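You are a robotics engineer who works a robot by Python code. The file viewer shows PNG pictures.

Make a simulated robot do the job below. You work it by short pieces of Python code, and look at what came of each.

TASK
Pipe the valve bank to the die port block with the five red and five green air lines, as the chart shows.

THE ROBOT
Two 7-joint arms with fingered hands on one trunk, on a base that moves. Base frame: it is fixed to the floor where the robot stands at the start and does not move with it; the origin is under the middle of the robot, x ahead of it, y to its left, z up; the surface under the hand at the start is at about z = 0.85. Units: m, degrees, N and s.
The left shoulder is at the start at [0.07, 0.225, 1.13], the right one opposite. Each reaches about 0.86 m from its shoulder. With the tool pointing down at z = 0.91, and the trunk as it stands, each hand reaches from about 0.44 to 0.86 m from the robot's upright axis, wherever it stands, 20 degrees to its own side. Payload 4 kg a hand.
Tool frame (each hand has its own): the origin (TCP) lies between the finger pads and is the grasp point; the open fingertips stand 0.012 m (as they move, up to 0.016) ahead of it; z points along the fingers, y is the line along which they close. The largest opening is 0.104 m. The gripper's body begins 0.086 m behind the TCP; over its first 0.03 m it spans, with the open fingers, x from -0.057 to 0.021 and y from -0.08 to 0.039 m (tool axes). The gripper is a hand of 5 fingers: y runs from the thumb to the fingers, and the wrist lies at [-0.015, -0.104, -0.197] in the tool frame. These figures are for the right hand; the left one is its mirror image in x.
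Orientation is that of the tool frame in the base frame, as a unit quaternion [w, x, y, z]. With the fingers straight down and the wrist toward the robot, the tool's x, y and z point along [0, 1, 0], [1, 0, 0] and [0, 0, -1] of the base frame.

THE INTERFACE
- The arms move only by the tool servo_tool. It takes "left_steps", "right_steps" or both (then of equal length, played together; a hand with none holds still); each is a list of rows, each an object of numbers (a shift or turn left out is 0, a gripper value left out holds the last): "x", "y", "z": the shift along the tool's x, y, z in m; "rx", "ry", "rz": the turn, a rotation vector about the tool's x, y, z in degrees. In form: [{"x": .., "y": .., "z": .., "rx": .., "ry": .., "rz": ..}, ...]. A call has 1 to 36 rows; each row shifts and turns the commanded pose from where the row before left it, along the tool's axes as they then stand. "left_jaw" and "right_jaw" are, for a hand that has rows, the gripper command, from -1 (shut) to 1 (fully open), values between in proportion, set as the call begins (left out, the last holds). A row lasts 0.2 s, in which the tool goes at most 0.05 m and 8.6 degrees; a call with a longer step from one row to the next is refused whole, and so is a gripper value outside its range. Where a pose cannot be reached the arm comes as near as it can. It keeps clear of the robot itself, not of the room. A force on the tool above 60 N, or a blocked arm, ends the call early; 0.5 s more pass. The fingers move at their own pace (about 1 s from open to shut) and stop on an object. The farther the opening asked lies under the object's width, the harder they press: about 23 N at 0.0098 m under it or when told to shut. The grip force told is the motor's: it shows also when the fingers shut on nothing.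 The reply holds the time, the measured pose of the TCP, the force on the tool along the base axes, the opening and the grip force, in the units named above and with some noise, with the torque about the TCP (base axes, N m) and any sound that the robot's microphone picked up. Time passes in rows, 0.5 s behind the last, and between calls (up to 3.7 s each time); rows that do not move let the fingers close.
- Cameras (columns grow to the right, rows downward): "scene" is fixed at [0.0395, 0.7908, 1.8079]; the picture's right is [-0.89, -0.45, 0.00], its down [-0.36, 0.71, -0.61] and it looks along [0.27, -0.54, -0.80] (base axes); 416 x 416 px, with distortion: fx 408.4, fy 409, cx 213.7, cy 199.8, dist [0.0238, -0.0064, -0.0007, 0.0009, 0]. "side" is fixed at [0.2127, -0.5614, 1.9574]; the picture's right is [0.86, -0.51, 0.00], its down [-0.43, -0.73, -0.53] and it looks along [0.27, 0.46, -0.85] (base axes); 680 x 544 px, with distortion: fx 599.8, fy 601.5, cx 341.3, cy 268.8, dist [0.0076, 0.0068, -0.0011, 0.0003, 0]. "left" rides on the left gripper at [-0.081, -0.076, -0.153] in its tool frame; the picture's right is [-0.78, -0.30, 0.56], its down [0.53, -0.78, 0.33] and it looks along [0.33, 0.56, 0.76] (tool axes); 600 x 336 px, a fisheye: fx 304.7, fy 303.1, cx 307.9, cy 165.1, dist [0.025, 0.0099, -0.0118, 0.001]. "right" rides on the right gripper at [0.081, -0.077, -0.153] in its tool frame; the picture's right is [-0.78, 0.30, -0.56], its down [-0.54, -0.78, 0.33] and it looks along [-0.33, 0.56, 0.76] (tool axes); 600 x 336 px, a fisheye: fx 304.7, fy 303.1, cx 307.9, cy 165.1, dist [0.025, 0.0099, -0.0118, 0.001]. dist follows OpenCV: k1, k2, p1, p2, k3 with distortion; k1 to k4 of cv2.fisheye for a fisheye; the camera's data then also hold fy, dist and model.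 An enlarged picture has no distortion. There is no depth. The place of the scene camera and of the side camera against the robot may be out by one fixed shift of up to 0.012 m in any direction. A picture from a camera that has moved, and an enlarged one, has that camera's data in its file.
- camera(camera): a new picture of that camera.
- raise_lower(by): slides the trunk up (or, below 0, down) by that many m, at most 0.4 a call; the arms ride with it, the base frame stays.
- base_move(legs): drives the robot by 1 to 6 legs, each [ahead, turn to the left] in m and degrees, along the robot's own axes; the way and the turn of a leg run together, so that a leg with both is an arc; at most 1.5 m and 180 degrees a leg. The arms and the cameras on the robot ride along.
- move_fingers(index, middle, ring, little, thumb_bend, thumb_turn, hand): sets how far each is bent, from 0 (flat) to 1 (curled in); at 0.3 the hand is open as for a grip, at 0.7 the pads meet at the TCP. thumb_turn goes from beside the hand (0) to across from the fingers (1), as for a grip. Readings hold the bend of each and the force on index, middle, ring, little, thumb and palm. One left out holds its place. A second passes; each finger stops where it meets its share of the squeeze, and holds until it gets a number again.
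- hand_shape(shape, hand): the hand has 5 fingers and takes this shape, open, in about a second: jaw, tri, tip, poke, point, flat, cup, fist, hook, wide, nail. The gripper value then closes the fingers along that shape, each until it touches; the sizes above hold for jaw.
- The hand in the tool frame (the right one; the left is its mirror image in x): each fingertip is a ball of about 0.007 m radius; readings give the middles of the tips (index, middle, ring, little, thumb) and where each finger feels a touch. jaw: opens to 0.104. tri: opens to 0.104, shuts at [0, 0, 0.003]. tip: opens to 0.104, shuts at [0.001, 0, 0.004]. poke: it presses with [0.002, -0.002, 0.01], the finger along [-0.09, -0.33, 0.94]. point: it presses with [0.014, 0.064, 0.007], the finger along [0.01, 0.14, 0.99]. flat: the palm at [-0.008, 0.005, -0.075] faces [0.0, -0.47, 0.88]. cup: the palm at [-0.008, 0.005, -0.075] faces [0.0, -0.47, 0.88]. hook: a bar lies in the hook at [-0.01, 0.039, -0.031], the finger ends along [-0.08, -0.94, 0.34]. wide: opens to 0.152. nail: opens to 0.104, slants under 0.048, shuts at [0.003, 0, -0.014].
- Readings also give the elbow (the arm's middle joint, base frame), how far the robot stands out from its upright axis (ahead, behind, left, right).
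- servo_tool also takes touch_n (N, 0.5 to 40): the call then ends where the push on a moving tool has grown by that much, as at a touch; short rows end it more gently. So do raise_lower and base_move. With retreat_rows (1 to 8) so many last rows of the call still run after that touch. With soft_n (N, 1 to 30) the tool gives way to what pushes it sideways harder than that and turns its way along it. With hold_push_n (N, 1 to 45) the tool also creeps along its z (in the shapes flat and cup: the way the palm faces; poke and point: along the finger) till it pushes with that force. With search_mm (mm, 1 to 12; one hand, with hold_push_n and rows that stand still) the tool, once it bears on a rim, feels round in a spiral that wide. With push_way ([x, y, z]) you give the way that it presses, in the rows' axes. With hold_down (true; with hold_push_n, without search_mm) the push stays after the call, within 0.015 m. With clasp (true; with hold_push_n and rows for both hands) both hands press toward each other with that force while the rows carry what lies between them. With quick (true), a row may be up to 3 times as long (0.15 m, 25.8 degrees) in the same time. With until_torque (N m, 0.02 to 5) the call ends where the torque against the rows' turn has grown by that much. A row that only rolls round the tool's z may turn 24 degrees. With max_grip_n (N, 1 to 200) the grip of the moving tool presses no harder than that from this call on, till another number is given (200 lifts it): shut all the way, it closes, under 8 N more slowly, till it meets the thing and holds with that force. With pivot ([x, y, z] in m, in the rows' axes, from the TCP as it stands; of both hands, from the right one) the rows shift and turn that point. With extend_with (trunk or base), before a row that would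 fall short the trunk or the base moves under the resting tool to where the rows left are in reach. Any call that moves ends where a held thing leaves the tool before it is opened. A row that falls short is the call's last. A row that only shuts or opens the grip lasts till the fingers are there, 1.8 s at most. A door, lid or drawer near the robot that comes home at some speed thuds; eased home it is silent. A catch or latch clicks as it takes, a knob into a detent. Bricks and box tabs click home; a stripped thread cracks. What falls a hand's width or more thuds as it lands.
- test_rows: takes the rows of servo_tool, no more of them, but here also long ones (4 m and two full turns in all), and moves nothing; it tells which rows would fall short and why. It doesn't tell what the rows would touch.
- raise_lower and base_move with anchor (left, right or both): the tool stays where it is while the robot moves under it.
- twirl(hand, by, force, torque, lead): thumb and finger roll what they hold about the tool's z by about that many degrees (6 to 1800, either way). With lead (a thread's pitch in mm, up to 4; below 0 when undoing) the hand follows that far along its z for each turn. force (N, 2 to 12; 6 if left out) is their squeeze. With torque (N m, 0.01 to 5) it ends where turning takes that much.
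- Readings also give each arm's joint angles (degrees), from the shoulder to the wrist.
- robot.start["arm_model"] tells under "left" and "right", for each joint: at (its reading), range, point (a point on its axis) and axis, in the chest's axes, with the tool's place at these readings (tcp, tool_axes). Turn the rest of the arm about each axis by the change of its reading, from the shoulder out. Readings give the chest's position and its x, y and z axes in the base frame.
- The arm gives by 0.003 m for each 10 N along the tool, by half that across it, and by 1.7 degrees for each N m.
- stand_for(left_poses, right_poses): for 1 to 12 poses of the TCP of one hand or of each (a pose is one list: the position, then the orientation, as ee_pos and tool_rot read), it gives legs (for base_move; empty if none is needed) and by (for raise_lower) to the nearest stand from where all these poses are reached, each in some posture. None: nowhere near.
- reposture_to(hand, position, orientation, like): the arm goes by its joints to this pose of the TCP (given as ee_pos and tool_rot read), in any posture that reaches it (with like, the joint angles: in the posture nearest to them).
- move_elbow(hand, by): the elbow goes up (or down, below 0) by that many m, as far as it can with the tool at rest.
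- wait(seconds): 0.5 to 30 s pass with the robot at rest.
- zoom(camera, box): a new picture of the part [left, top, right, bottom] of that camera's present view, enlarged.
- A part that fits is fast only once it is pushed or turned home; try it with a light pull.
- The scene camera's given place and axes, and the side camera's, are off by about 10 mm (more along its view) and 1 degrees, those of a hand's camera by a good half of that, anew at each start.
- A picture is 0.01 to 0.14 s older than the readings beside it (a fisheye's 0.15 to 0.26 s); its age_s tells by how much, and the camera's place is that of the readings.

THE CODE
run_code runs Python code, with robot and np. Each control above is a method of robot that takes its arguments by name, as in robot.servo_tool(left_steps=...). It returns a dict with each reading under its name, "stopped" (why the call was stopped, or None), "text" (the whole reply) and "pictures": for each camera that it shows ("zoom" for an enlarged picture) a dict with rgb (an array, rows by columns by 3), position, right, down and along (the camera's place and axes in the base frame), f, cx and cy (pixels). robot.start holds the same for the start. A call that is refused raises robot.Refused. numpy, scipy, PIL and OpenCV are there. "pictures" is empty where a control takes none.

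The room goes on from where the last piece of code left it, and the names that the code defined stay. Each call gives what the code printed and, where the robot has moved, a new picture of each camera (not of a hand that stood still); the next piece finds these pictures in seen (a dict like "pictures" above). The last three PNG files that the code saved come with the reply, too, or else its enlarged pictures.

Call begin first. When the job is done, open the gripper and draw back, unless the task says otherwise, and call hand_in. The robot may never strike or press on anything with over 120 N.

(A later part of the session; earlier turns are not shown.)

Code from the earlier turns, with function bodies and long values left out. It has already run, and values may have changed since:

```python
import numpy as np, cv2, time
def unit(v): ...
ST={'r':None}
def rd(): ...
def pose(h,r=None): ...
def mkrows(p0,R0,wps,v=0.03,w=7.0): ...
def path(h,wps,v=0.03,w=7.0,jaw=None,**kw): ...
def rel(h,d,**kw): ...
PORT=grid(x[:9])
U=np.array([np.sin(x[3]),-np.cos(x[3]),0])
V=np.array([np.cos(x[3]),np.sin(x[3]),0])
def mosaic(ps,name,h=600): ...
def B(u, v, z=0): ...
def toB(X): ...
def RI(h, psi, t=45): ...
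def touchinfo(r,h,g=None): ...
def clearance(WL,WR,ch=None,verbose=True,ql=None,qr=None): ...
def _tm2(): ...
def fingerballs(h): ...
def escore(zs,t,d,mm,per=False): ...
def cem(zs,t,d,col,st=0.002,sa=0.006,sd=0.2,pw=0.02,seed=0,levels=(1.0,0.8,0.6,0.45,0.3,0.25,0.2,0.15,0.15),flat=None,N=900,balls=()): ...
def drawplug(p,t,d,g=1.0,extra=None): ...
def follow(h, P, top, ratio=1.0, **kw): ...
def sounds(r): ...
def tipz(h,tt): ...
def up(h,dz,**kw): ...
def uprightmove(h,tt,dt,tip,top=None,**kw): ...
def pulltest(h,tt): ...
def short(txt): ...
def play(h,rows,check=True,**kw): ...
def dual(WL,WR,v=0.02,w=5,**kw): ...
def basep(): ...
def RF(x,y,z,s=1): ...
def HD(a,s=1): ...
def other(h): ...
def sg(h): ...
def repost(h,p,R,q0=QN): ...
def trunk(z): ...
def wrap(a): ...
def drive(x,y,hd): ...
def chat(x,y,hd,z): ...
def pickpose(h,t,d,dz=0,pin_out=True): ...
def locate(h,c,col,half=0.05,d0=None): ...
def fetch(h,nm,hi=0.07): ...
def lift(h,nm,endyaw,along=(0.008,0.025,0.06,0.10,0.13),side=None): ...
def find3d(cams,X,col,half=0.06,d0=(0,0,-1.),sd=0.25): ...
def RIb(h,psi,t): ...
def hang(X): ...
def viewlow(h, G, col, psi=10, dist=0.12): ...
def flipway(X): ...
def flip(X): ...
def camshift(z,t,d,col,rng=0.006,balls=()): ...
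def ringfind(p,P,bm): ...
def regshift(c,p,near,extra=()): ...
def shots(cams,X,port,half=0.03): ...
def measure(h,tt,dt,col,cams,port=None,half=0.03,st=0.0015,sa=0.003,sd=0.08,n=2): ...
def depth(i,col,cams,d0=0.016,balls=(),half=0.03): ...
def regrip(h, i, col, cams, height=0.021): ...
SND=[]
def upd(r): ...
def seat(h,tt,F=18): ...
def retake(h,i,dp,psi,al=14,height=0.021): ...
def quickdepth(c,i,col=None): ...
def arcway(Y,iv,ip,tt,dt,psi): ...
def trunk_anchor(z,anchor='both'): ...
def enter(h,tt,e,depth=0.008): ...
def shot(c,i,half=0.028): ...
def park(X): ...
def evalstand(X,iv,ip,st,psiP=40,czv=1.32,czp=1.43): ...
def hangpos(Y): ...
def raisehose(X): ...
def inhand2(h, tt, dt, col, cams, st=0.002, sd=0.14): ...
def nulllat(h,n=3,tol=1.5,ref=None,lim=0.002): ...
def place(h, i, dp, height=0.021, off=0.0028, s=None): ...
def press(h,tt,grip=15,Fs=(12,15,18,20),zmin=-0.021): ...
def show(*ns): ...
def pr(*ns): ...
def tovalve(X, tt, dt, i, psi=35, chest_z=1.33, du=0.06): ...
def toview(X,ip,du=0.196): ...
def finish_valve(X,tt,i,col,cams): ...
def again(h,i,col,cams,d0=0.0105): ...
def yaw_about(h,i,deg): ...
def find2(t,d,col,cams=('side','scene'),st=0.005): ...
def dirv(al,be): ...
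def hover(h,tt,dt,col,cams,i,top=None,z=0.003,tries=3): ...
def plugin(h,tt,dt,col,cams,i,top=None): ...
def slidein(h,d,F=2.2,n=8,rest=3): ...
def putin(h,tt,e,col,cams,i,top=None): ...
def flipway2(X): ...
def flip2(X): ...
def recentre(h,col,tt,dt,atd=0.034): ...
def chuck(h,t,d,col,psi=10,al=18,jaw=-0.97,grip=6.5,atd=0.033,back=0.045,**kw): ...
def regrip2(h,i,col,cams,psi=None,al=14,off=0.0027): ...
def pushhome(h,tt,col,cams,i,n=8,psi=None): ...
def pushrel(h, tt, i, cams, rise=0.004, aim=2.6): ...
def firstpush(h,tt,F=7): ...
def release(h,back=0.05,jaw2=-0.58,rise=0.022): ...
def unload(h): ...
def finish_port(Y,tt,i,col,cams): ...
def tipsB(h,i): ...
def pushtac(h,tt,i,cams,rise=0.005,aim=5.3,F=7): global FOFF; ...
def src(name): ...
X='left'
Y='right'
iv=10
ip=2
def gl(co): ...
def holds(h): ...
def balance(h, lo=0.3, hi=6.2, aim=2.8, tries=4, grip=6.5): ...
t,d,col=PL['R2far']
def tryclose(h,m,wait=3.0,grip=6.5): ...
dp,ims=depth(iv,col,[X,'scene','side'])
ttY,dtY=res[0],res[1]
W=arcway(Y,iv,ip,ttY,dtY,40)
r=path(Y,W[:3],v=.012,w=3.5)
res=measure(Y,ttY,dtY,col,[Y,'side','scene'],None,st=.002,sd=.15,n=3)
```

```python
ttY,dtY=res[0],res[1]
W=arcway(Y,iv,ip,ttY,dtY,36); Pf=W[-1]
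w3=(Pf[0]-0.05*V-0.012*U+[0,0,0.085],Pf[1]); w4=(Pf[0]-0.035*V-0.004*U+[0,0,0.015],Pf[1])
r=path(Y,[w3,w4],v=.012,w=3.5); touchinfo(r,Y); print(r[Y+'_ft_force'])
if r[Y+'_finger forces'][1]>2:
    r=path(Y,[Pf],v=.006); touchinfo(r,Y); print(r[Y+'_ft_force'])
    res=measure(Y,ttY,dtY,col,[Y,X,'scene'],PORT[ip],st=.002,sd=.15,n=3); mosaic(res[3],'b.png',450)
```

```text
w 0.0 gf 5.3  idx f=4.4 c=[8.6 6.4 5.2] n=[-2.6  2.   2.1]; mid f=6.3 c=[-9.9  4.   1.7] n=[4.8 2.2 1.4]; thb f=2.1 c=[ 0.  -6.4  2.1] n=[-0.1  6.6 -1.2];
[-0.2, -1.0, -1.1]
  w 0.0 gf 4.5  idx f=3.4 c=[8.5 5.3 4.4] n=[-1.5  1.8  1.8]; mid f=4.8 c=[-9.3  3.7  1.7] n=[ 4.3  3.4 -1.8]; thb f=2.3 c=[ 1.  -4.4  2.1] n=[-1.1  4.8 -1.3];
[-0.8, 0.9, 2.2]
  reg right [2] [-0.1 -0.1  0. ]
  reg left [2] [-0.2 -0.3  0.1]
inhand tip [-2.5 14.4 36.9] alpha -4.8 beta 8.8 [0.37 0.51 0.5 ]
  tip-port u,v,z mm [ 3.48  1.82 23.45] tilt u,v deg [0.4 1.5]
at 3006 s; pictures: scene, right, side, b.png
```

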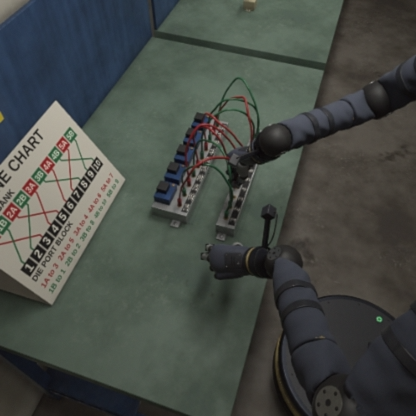

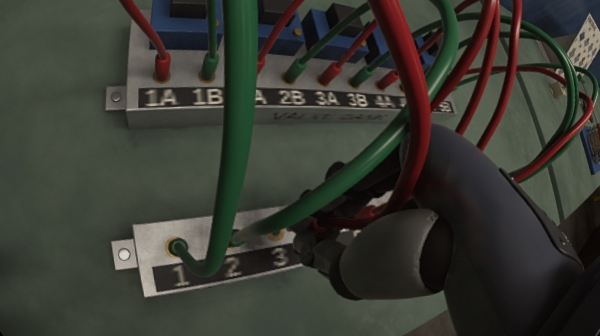

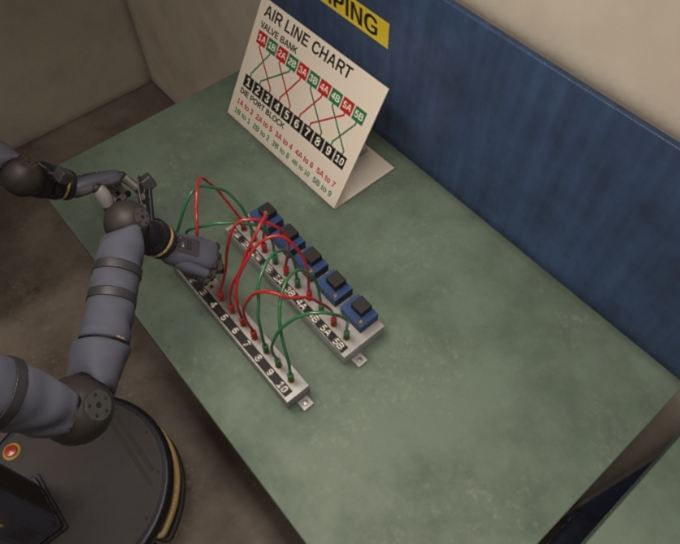

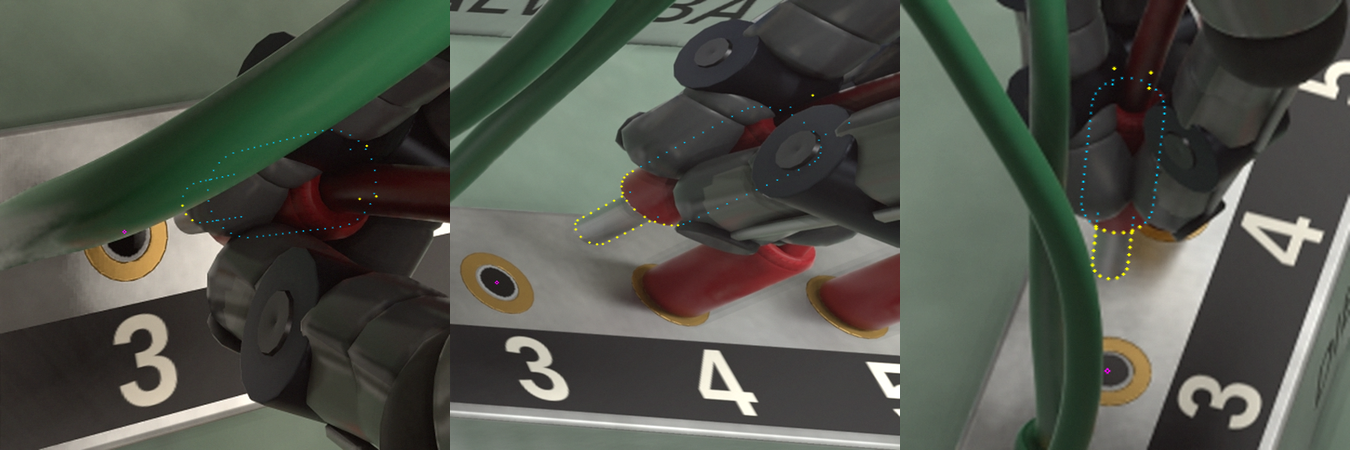

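```python
ttY,dtY=res[0],res[1]
ttY,dtY,e,sc,ims=hover(Y,ttY,dtY,col,[X,'scene'],ip,z=0.004,tries=2); print(e,ST['r'][Y+'_ft_force']); touchinfo(ST['r'],Y); mosaic(ims,'a.png',500)
```

```text
reg left [2] [-0.3 -0.3  0. ]
inhand tip [-3.3 14.1 35.5] alpha -4.6 beta 8.5 [0.4  0.27]
  tip-port u,v,z mm [-0.48  0.22  5.3 ] tilt u,v deg [-0.7  0.1]
[0.0001 0.0005 0.0053] [-0.7, 0.4, 1.3]
  w 0.0 gf 5.1  idx f=4.9 c=[8.5 5.3 4.4] n=[-1.9  1.4  2.9]; mid f=6.5 c=[-9.3  3.7  1.7] n=[4. 3. 0.]; thb f=2.2 c=[ 1.  -4.4  2.1] n=[-1.8  5.7 -1.1];
at 3008 s; pictures: scene, right, side, a.png
```

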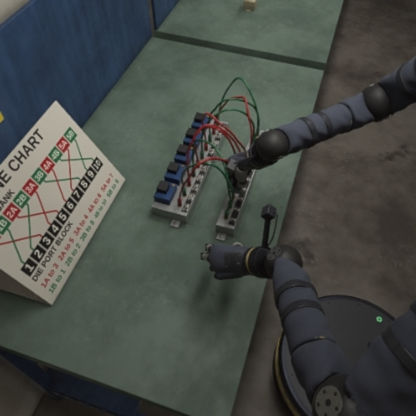

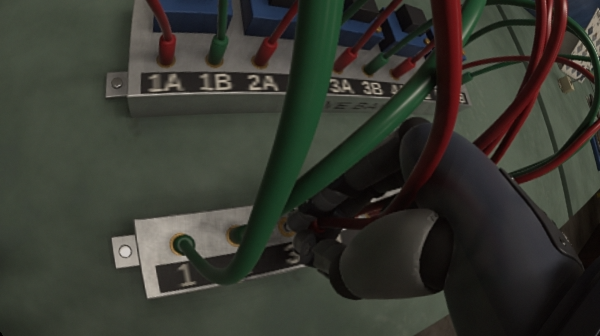

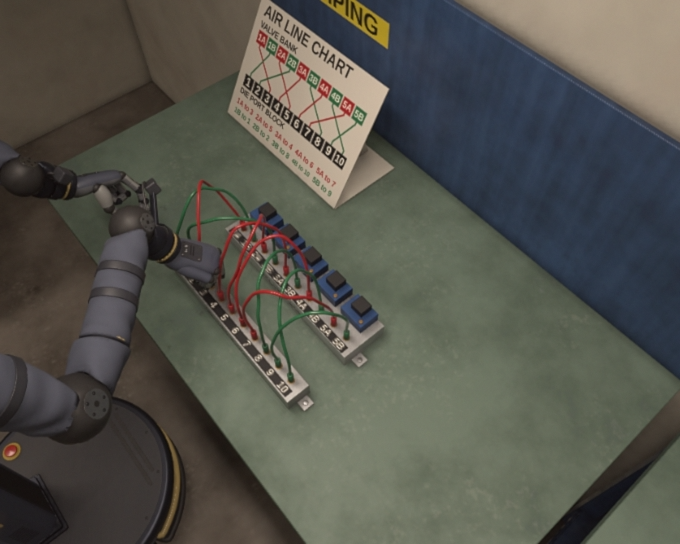

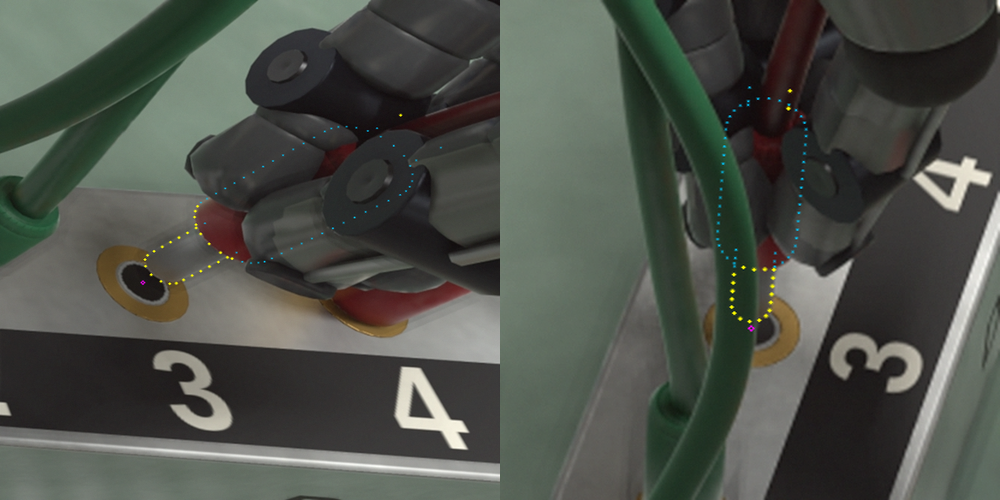

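```python
e[:2]*=0.6; ok=enter(Y,ttY,e); print(ok)
mosaic([shot(X,ip),shot('scene',ip)],'a.png',500); tipsB(Y,ip)
```

```text
enter: tip z -7.0 [-0.9, -1.0, 7.2]
  w 0.0 gf 7.1  idx f=6.7 c=[9.5 5.1 4. ] n=[-2.1  3.1  1. ]; mid f=10.7 c=[-8.9  2.2  1.8] n=[4.1 5.  1. ]; thb f=4.6 c=[ 1.  -4.4  2.1] n=[ 0.3  5.  -1.3];
True
[[-8.5, 2.6, 26.6], [4.6, -10.8, 27.5], [24.5, -20.7, 93.0], [34.0, -28.7, 97.2], [-7.1, -10.0, 29.1]] port in tool [1.3 8.  2.2]
at 3013 s; pictures: scene, right, side, a.png
```

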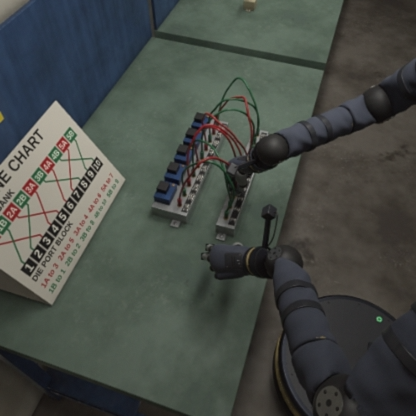

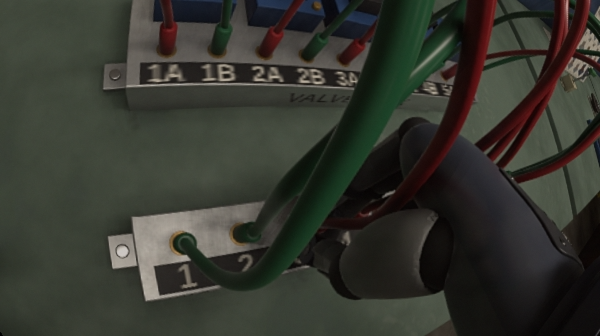

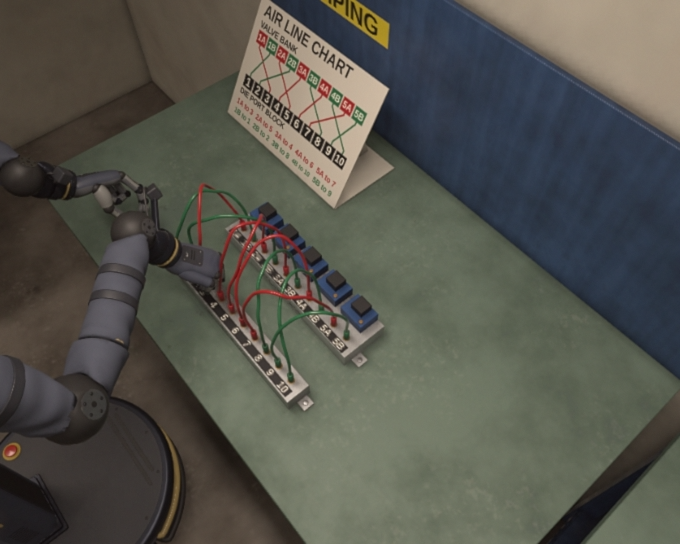

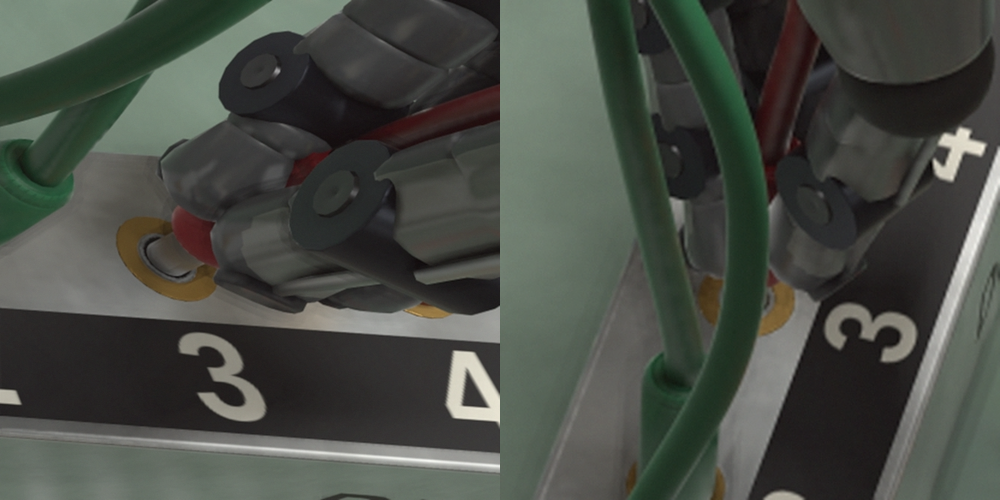

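```python
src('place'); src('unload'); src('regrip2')
z=firstpush(Y,ttY,9.5); print(z); tipsB(Y,ip)
mosaic([shot(X,ip),shot('scene',ip)],'a.png',500)
```

```text
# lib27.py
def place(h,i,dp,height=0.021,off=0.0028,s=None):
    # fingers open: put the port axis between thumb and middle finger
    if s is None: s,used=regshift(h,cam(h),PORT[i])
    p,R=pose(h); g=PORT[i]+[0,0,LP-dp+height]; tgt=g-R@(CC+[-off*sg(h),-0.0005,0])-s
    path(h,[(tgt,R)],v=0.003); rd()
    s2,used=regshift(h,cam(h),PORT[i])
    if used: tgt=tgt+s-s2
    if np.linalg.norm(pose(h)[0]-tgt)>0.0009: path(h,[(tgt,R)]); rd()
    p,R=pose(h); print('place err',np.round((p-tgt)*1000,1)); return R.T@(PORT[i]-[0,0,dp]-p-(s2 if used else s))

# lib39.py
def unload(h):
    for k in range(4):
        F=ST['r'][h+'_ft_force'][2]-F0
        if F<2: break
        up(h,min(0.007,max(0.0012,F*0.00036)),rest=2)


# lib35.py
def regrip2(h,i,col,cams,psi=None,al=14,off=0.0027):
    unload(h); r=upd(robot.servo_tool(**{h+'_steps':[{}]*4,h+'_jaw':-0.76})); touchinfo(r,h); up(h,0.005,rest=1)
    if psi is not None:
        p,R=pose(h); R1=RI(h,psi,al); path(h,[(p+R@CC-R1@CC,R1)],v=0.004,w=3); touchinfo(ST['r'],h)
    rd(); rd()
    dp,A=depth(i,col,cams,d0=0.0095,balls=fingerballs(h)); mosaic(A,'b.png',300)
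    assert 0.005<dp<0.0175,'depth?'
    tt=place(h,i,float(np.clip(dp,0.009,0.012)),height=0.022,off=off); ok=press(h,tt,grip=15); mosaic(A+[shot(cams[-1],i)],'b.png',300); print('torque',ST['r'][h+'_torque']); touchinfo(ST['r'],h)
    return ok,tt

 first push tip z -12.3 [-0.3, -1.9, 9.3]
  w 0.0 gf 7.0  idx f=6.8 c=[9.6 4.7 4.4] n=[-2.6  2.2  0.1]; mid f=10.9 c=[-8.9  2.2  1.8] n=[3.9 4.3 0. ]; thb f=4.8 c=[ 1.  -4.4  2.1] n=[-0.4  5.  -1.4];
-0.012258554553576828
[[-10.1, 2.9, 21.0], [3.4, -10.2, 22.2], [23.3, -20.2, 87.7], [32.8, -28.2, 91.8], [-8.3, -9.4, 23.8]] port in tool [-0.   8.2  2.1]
at 3016 s; pictures: scene, right, side, a.png
```

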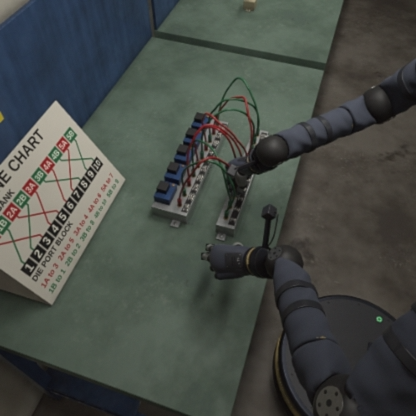

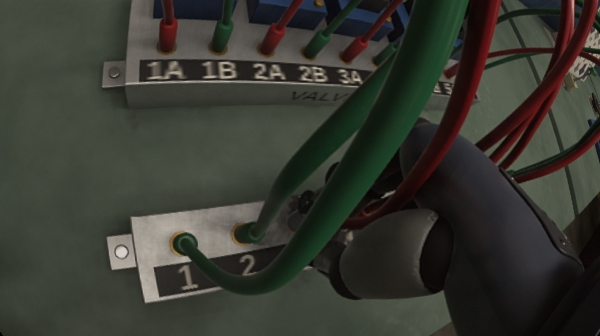

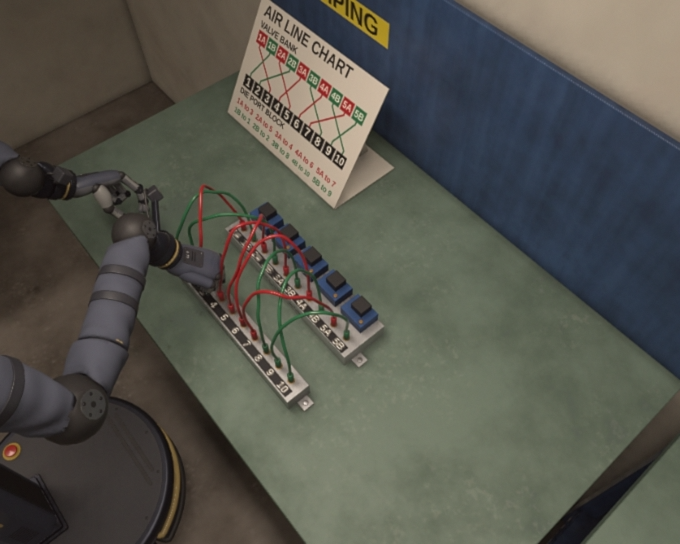

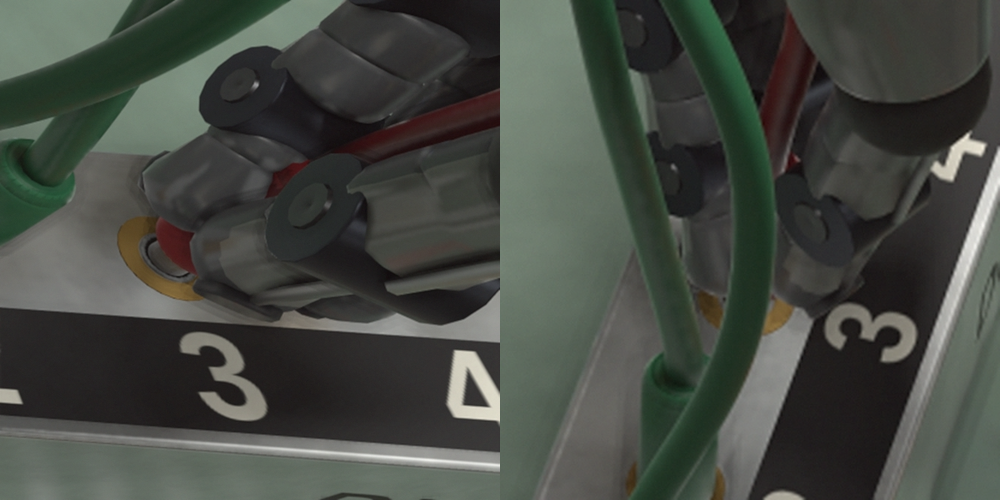

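```python
F0=2.5; unload(Y); print(ST['r'][Y+'_ft_force'],tipz(Y,ttY))
r=upd(robot.servo_tool(**{Y+'_steps':[{}]*5,Y+'_jaw':-0.72})); touchinfo(r,Y); print(r[Y+'_ft_force']); tipsB(Y,ip)
pa,Ra=pose(Y); hy=unit(Ra[:,1]*[1,1,0])
r=play(Y,mkrows(pa,Ra,[(pa+0.006*hy,Ra)],v=0.0015)+[{}]*2); touchinfo(r,Y); print(r[Y+'_ft_force']); tipsB(Y,ip)
mosaic([shot(X,ip),shot('scene',ip)],'a.png',500)
```

```text
[1.0, -0.3, 3.9] -0.011967274779927428
  w 0.0154 gf 0.1  idx f=21.2 c=[ 9.3 15.6  4.7] n=[-3.3  3.4  5. ]; mid f=23.6 c=[-9.6 12.5  2.9] n=[4.5 4.6 3.8];
[-9.2, 3.6, 5.9]
[[-6.9, 5.6, 22.7], [6.6, -8.2, 23.1], [16.2, -30.1, 82.2], [27.2, -36.3, 87.4], [-17.9, -25.4, 27.9]] port in tool [ 0.8 14.7  1.1]
  w 0.0168 gf 0.1  idx f=36.5 c=[ 9.9 14.6  4. ] n=[-2.2  3.2  5.7]; mid f=40.6 c=[-8.8 11.5  1.8] n=[3.9 5.  5.6];
[-15.6, 4.9, 10.2]
[[-8.1, 6.3, 22.0], [5.3, -7.3, 23.0], [17.1, -27.3, 80.4], [27.2, -34.3, 86.2], [-18.0, -24.3, 26.6]] port in tool [-0.1 14.   1. ]
at 3021 s; pictures: scene, right, side, a.png
```

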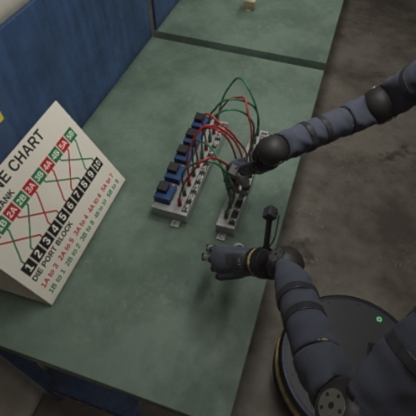

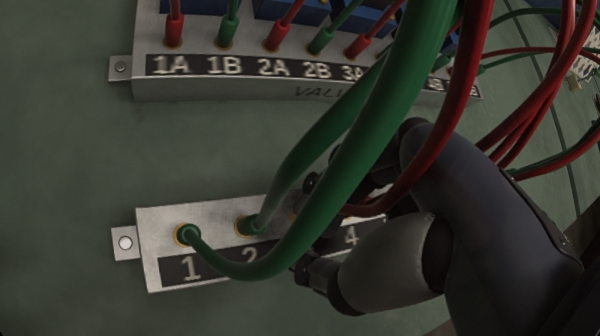

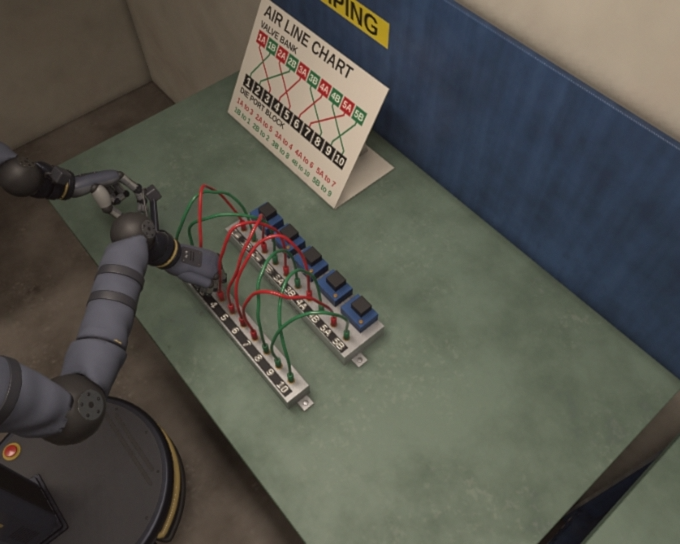

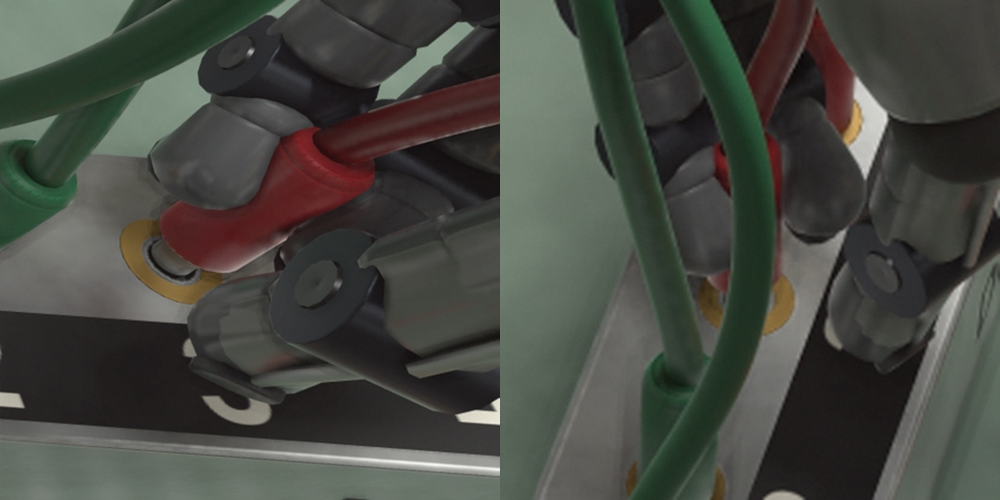

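```python
for k_ in range(6):
    r=ST['r']; F=np.array(r[Y+'_ft_force']); Fl=F*[1,1,0]
    if np.linalg.norm(Fl)<2.0: break
    m=unit(Fl)*min(0.005,np.linalg.norm(Fl)*0.0005); m[2]=max(0,F[2]-5)*0.0001
    pa,Ra=pose(Y); r=play(Y,mkrows(pa,Ra,[(pa+m,Ra)],v=0.0025)+[{}]*2); print(np.round(m*1000,1),r[Y+'_ft_force'],r[Y+'_finger forces'])
touchinfo(r,Y); tipsB(Y,ip); print(SND[-2:])
mosaic([shot(X,ip),shot('scene',ip)],'a.png',500)
```

```text
[-4.8  1.5  0.5] [-11.5, 4.6, 8.7] [41.1, 44.7, 0.0, 0.1, 0.0, 0.0]
[-4.6  1.9  0.4] [-6.7, 2.9, 7.7] [47.9, 49.9, 0.0, 0.0, 0.0, 0.1]
[-3.4  1.4  0.3] [-1.8, -0.4, 6.0] [48.8, 50.9, 0.0, 0.0, 0.1, 0.0]
  w 0.0156 gf 0.0  idx f=48.8 c=[10.2 15.4  3.9] n=[-3.5  3.8  4.5]; mid f=50.9 c=[-8.8 16.6  5.9] n=[4.3 3.  2.9];
[[-8.1, 2.1, 23.3], [7.3, -8.6, 19.6], [16.2, -32.9, 83.0], [26.0, -40.0, 87.7], [-18.5, -29.4, 27.6]] port in tool [ 2.7 18.3  0.8]
[(2631.5, 'heard: thud, thud'), (2964.4, 'heard: snap')]
at 3026 s; pictures: scene, right, side, a.png
```

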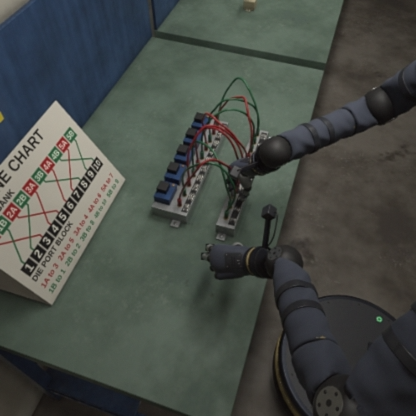

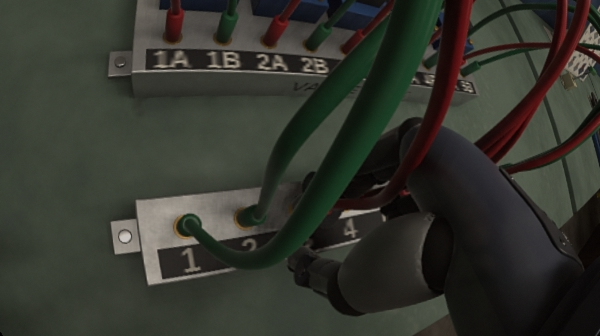

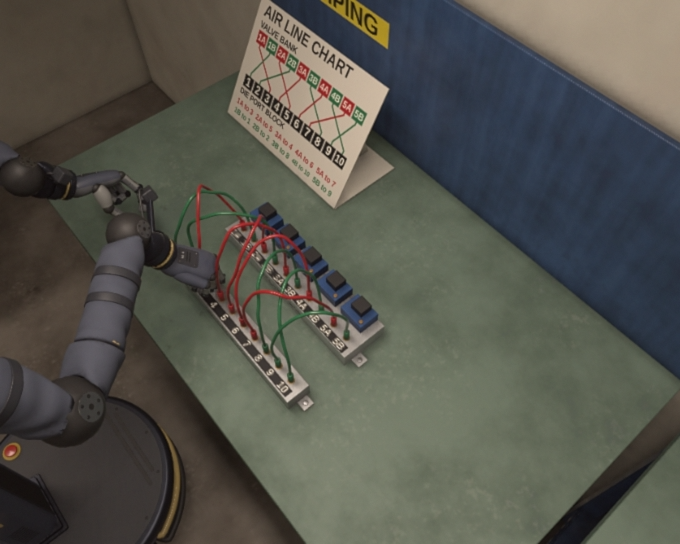

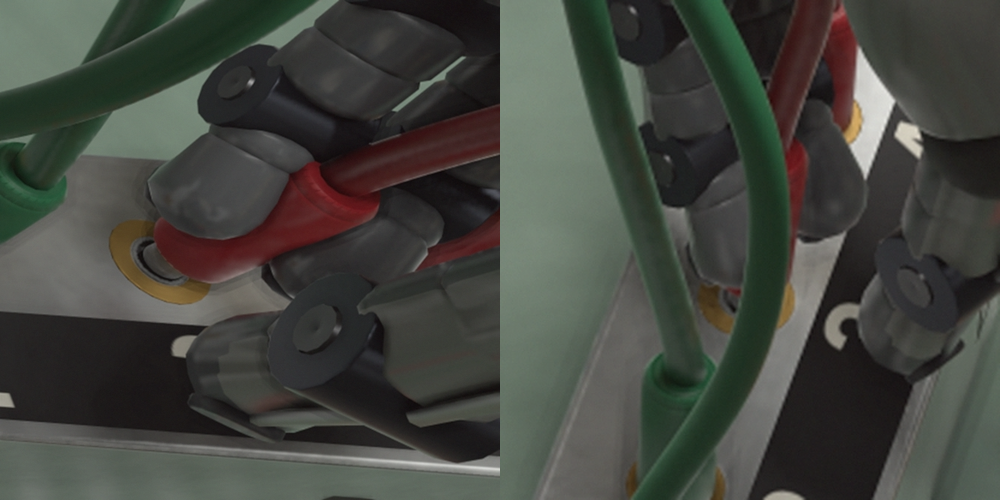

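```python
r=upd(robot.wait(seconds=0.6)); print(r[Y+'_mean force'],r[Y+'_torque'],r[Y+'_finger forces'])
dp,A=depth(ip,col,[X,'scene'],d0=0.0095,balls=fingerballs(Y)); mosaic(A,'b.png',500); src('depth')
```

```text
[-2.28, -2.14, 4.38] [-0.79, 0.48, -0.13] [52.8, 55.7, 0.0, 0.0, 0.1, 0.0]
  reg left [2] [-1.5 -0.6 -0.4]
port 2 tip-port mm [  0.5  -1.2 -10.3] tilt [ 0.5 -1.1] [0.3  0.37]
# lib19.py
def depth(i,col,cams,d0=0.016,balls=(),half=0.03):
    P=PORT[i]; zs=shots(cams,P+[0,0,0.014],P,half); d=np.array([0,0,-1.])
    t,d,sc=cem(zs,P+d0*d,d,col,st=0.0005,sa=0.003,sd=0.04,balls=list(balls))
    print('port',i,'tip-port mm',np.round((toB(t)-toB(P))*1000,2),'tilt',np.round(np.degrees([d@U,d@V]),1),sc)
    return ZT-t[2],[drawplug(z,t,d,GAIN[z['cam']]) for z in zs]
at 3027 s; pictures: scene, side, b.png
```

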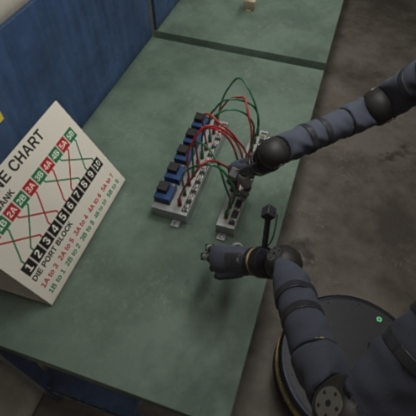

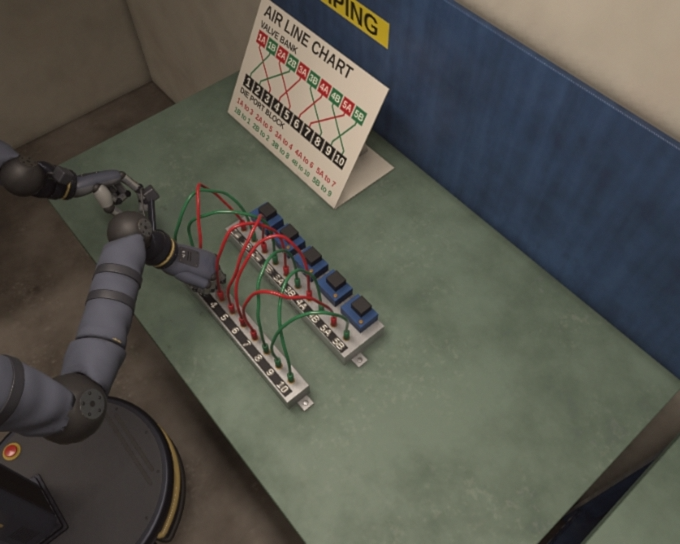

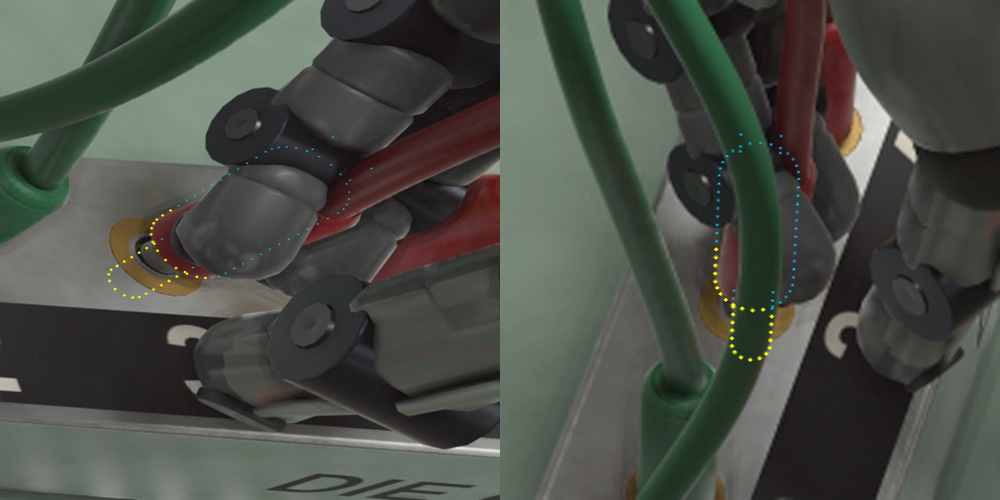

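```python
r=rd()
for k_ in ['ee_pos','tool_rot','ft_force','torque','grip_width','finger_force','bend','finger forces','fingertips','touch']: print(k_,r.get(Y+'_'+k_))
tipsB(Y,ip); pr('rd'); print(ST['r']['time_s'])
mosaic([shot(X,ip,0.04),shot('scene',ip,0.04),shot('side',ip,0.04)],'a.png',500)
```

```text
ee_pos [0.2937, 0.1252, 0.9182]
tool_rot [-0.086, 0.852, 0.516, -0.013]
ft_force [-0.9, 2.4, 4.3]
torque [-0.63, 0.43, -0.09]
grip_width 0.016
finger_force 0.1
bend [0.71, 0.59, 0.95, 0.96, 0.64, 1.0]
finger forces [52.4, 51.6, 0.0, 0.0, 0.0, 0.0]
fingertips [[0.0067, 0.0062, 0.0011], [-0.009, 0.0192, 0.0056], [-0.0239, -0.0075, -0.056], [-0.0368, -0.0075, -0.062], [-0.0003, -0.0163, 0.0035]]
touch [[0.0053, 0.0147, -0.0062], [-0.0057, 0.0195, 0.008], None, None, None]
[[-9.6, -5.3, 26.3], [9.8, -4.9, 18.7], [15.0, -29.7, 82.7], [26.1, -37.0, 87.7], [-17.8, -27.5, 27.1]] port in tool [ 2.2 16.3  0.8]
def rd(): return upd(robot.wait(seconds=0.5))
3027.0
at 3027 s; pictures: scene, side, a.png
```

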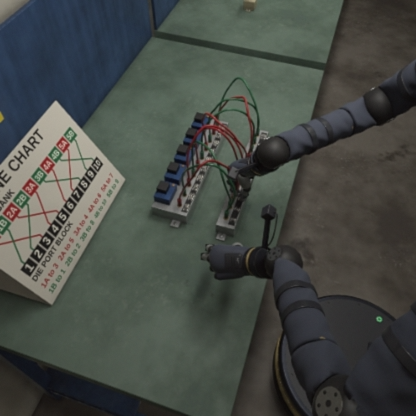

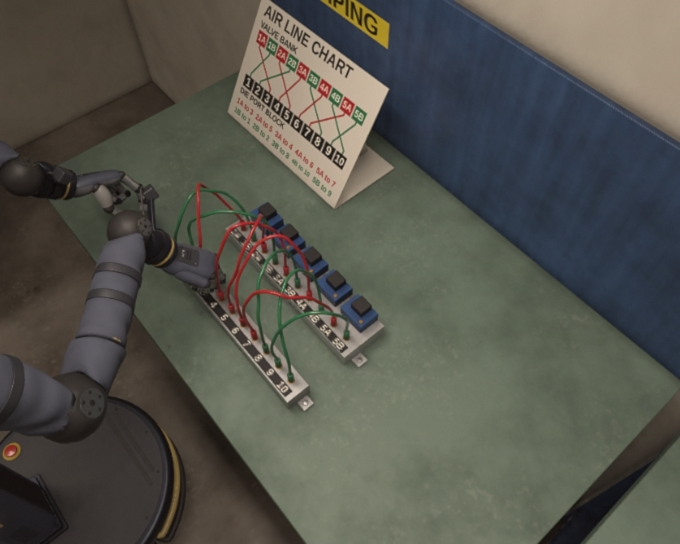

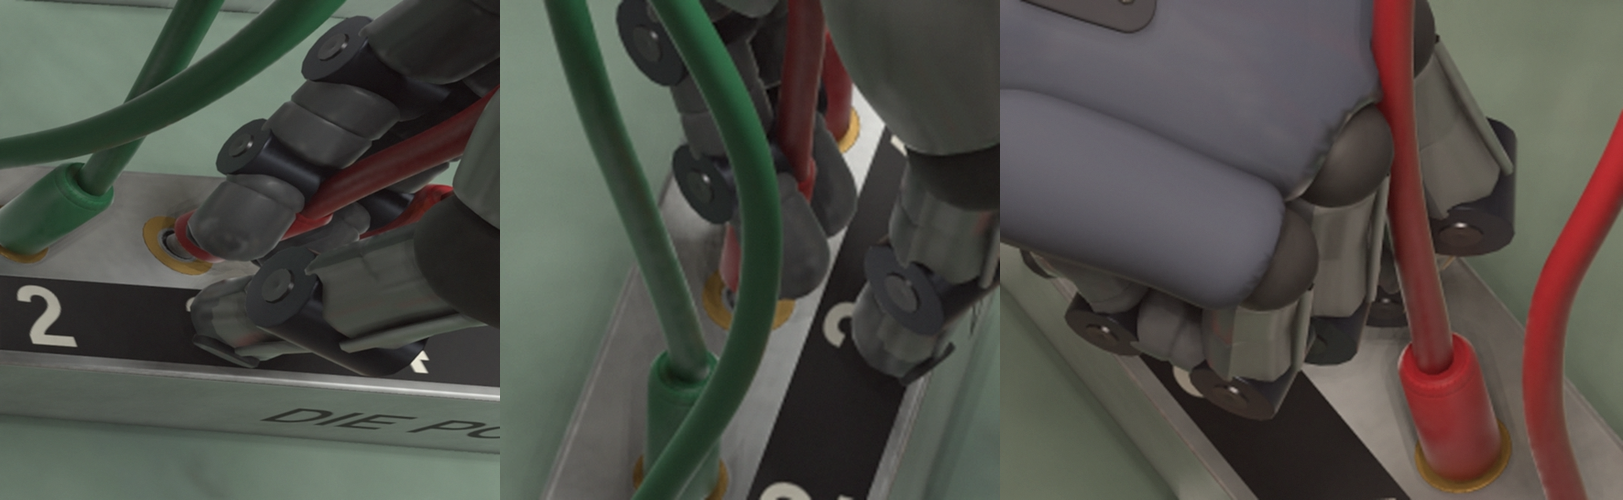

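```python
r=upd(robot.move_fingers(index=0.82,middle=0.52,hand=Y))
for k_ in ['ee_pos','ft_force','torque','bend','finger forces','fingertips','touch']: print(k_,r.get(Y+'_'+k_))
tipsB(Y,ip); print(sounds(r))
mosaic([shot(X,ip,0.04),shot('scene',ip,0.04),shot('side',ip,0.04)],'a.png',500)
```

```text
ee_pos [0.2917, 0.1267, 0.918]
ft_force [-1.0, 1.9, 4.0]
torque [-0.07, 0.09, 0.05]
bend [0.71, 0.6, 0.95, 0.96, 0.63, 1.0]
finger forces [9.9, 10.0, 0.1, 0.0, 0.0, 0.0]
fingertips [[0.0071, 0.006, 0.0022], [-0.0092, 0.0186, 0.0043], [-0.0251, -0.0069, -0.0549], [-0.0368, -0.0075, -0.062], [-0.0003, -0.0163, 0.0035]]
touch [[0.0053, 0.0149, -0.0055], [-0.0065, 0.0194, 0.005], None, None, None]
[[-12.1, -6.9, 25.2], [7.9, -7.0, 19.8], [15.0, -32.6, 80.7], [25.0, -39.6, 86.8], [-19.6, -29.2, 26.8]] port in tool [ 1.7 18.8  0.5]
[]
at 3028 s; pictures: scene, right, side, a.png
```

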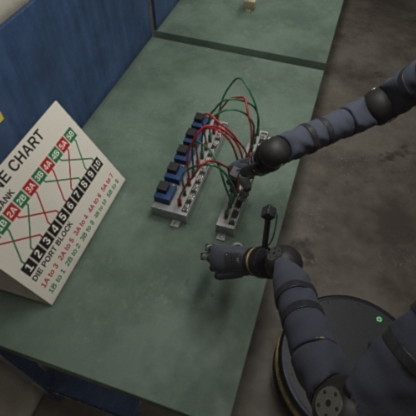

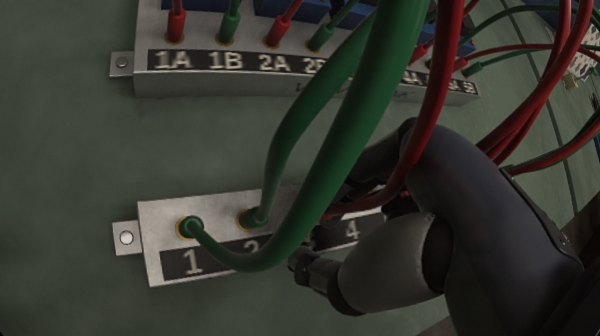

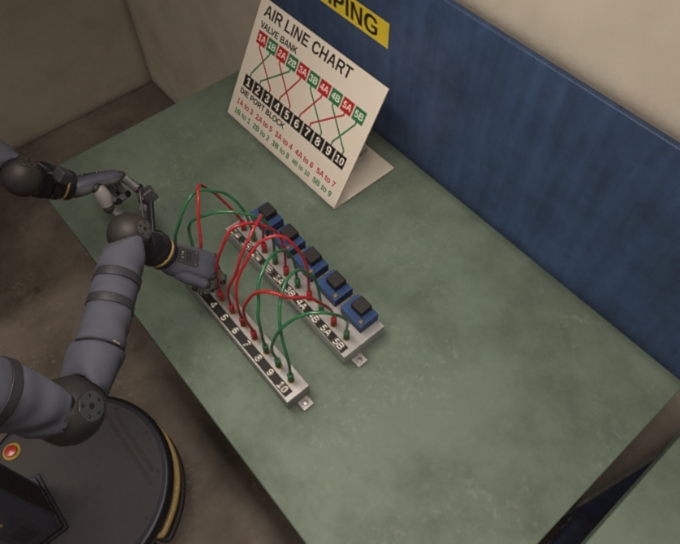

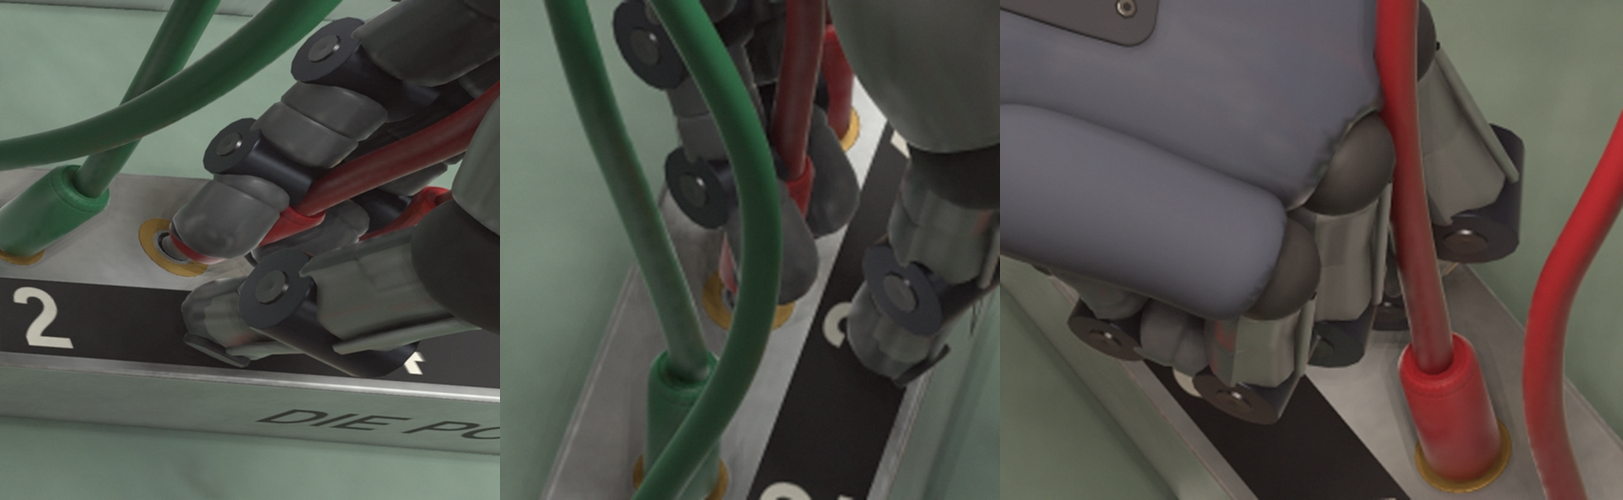

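```python
r=upd(robot.move_fingers(middle=0.52,hand=Y))
for k_ in ['ee_pos','ft_force','torque','bend','finger forces','fingertips','touch']: print(k_,r.get(Y+'_'+k_))
tipsB(Y,ip); print(sounds(r),r['stopped']); print(r['text'][:300])
mosaic([shot(X,ip,0.04),shot('scene',ip,0.04),shot('side',ip,0.04)],'a.png',500)
```

```text
ee_pos [0.2938, 0.1267, 0.9175]
ft_force [2.6, 2.6, 2.1]
torque [-0.02, -0.06, 0.02]
bend [0.71, 0.56, 0.95, 0.96, 0.63, 1.0]
finger forces [3.5, 1.3, 0.0, 0.0, 0.0, 0.1]
fingertips [[0.0075, 0.0067, 0.0019], [-0.0099, 0.0255, 0.0055], [-0.0251, -0.0069, -0.0549], [-0.0368, -0.0075, -0.062], [-0.0003, -0.0163, 0.0035]]
touch [[0.0056, 0.0149, -0.0048], [-0.0043, 0.0223, 0.0064], None, None, None]
[[-11.6, -4.1, 25.0], [12.6, 0.1, 17.0], [15.5, -30.6, 80.1], [25.6, -37.7, 86.1], [-19.2, -27.1, 26.3]] port in tool [ 0.7 16.9  0.8]
[] None
time_s: 3029.6
left_ee_pos: [0.2444, 0.325, 0.9492]
left_tool_rot: [0.263, 0.466, 0.832, -0.146]
left_ft_force: [0.4, 0.6, -0.2]
left_mean force: [-0.06, 0.1, -0.06]
left_torque: [0.01, 0.02, 0.0]
left_grip_width: 0.0201
left_finger_force: 0.1
left_shape: tri
left_bend: [0.62, 0.62, 0.95, 0.96, 0.63
at 3030 s; pictures: scene, side, a.png
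```

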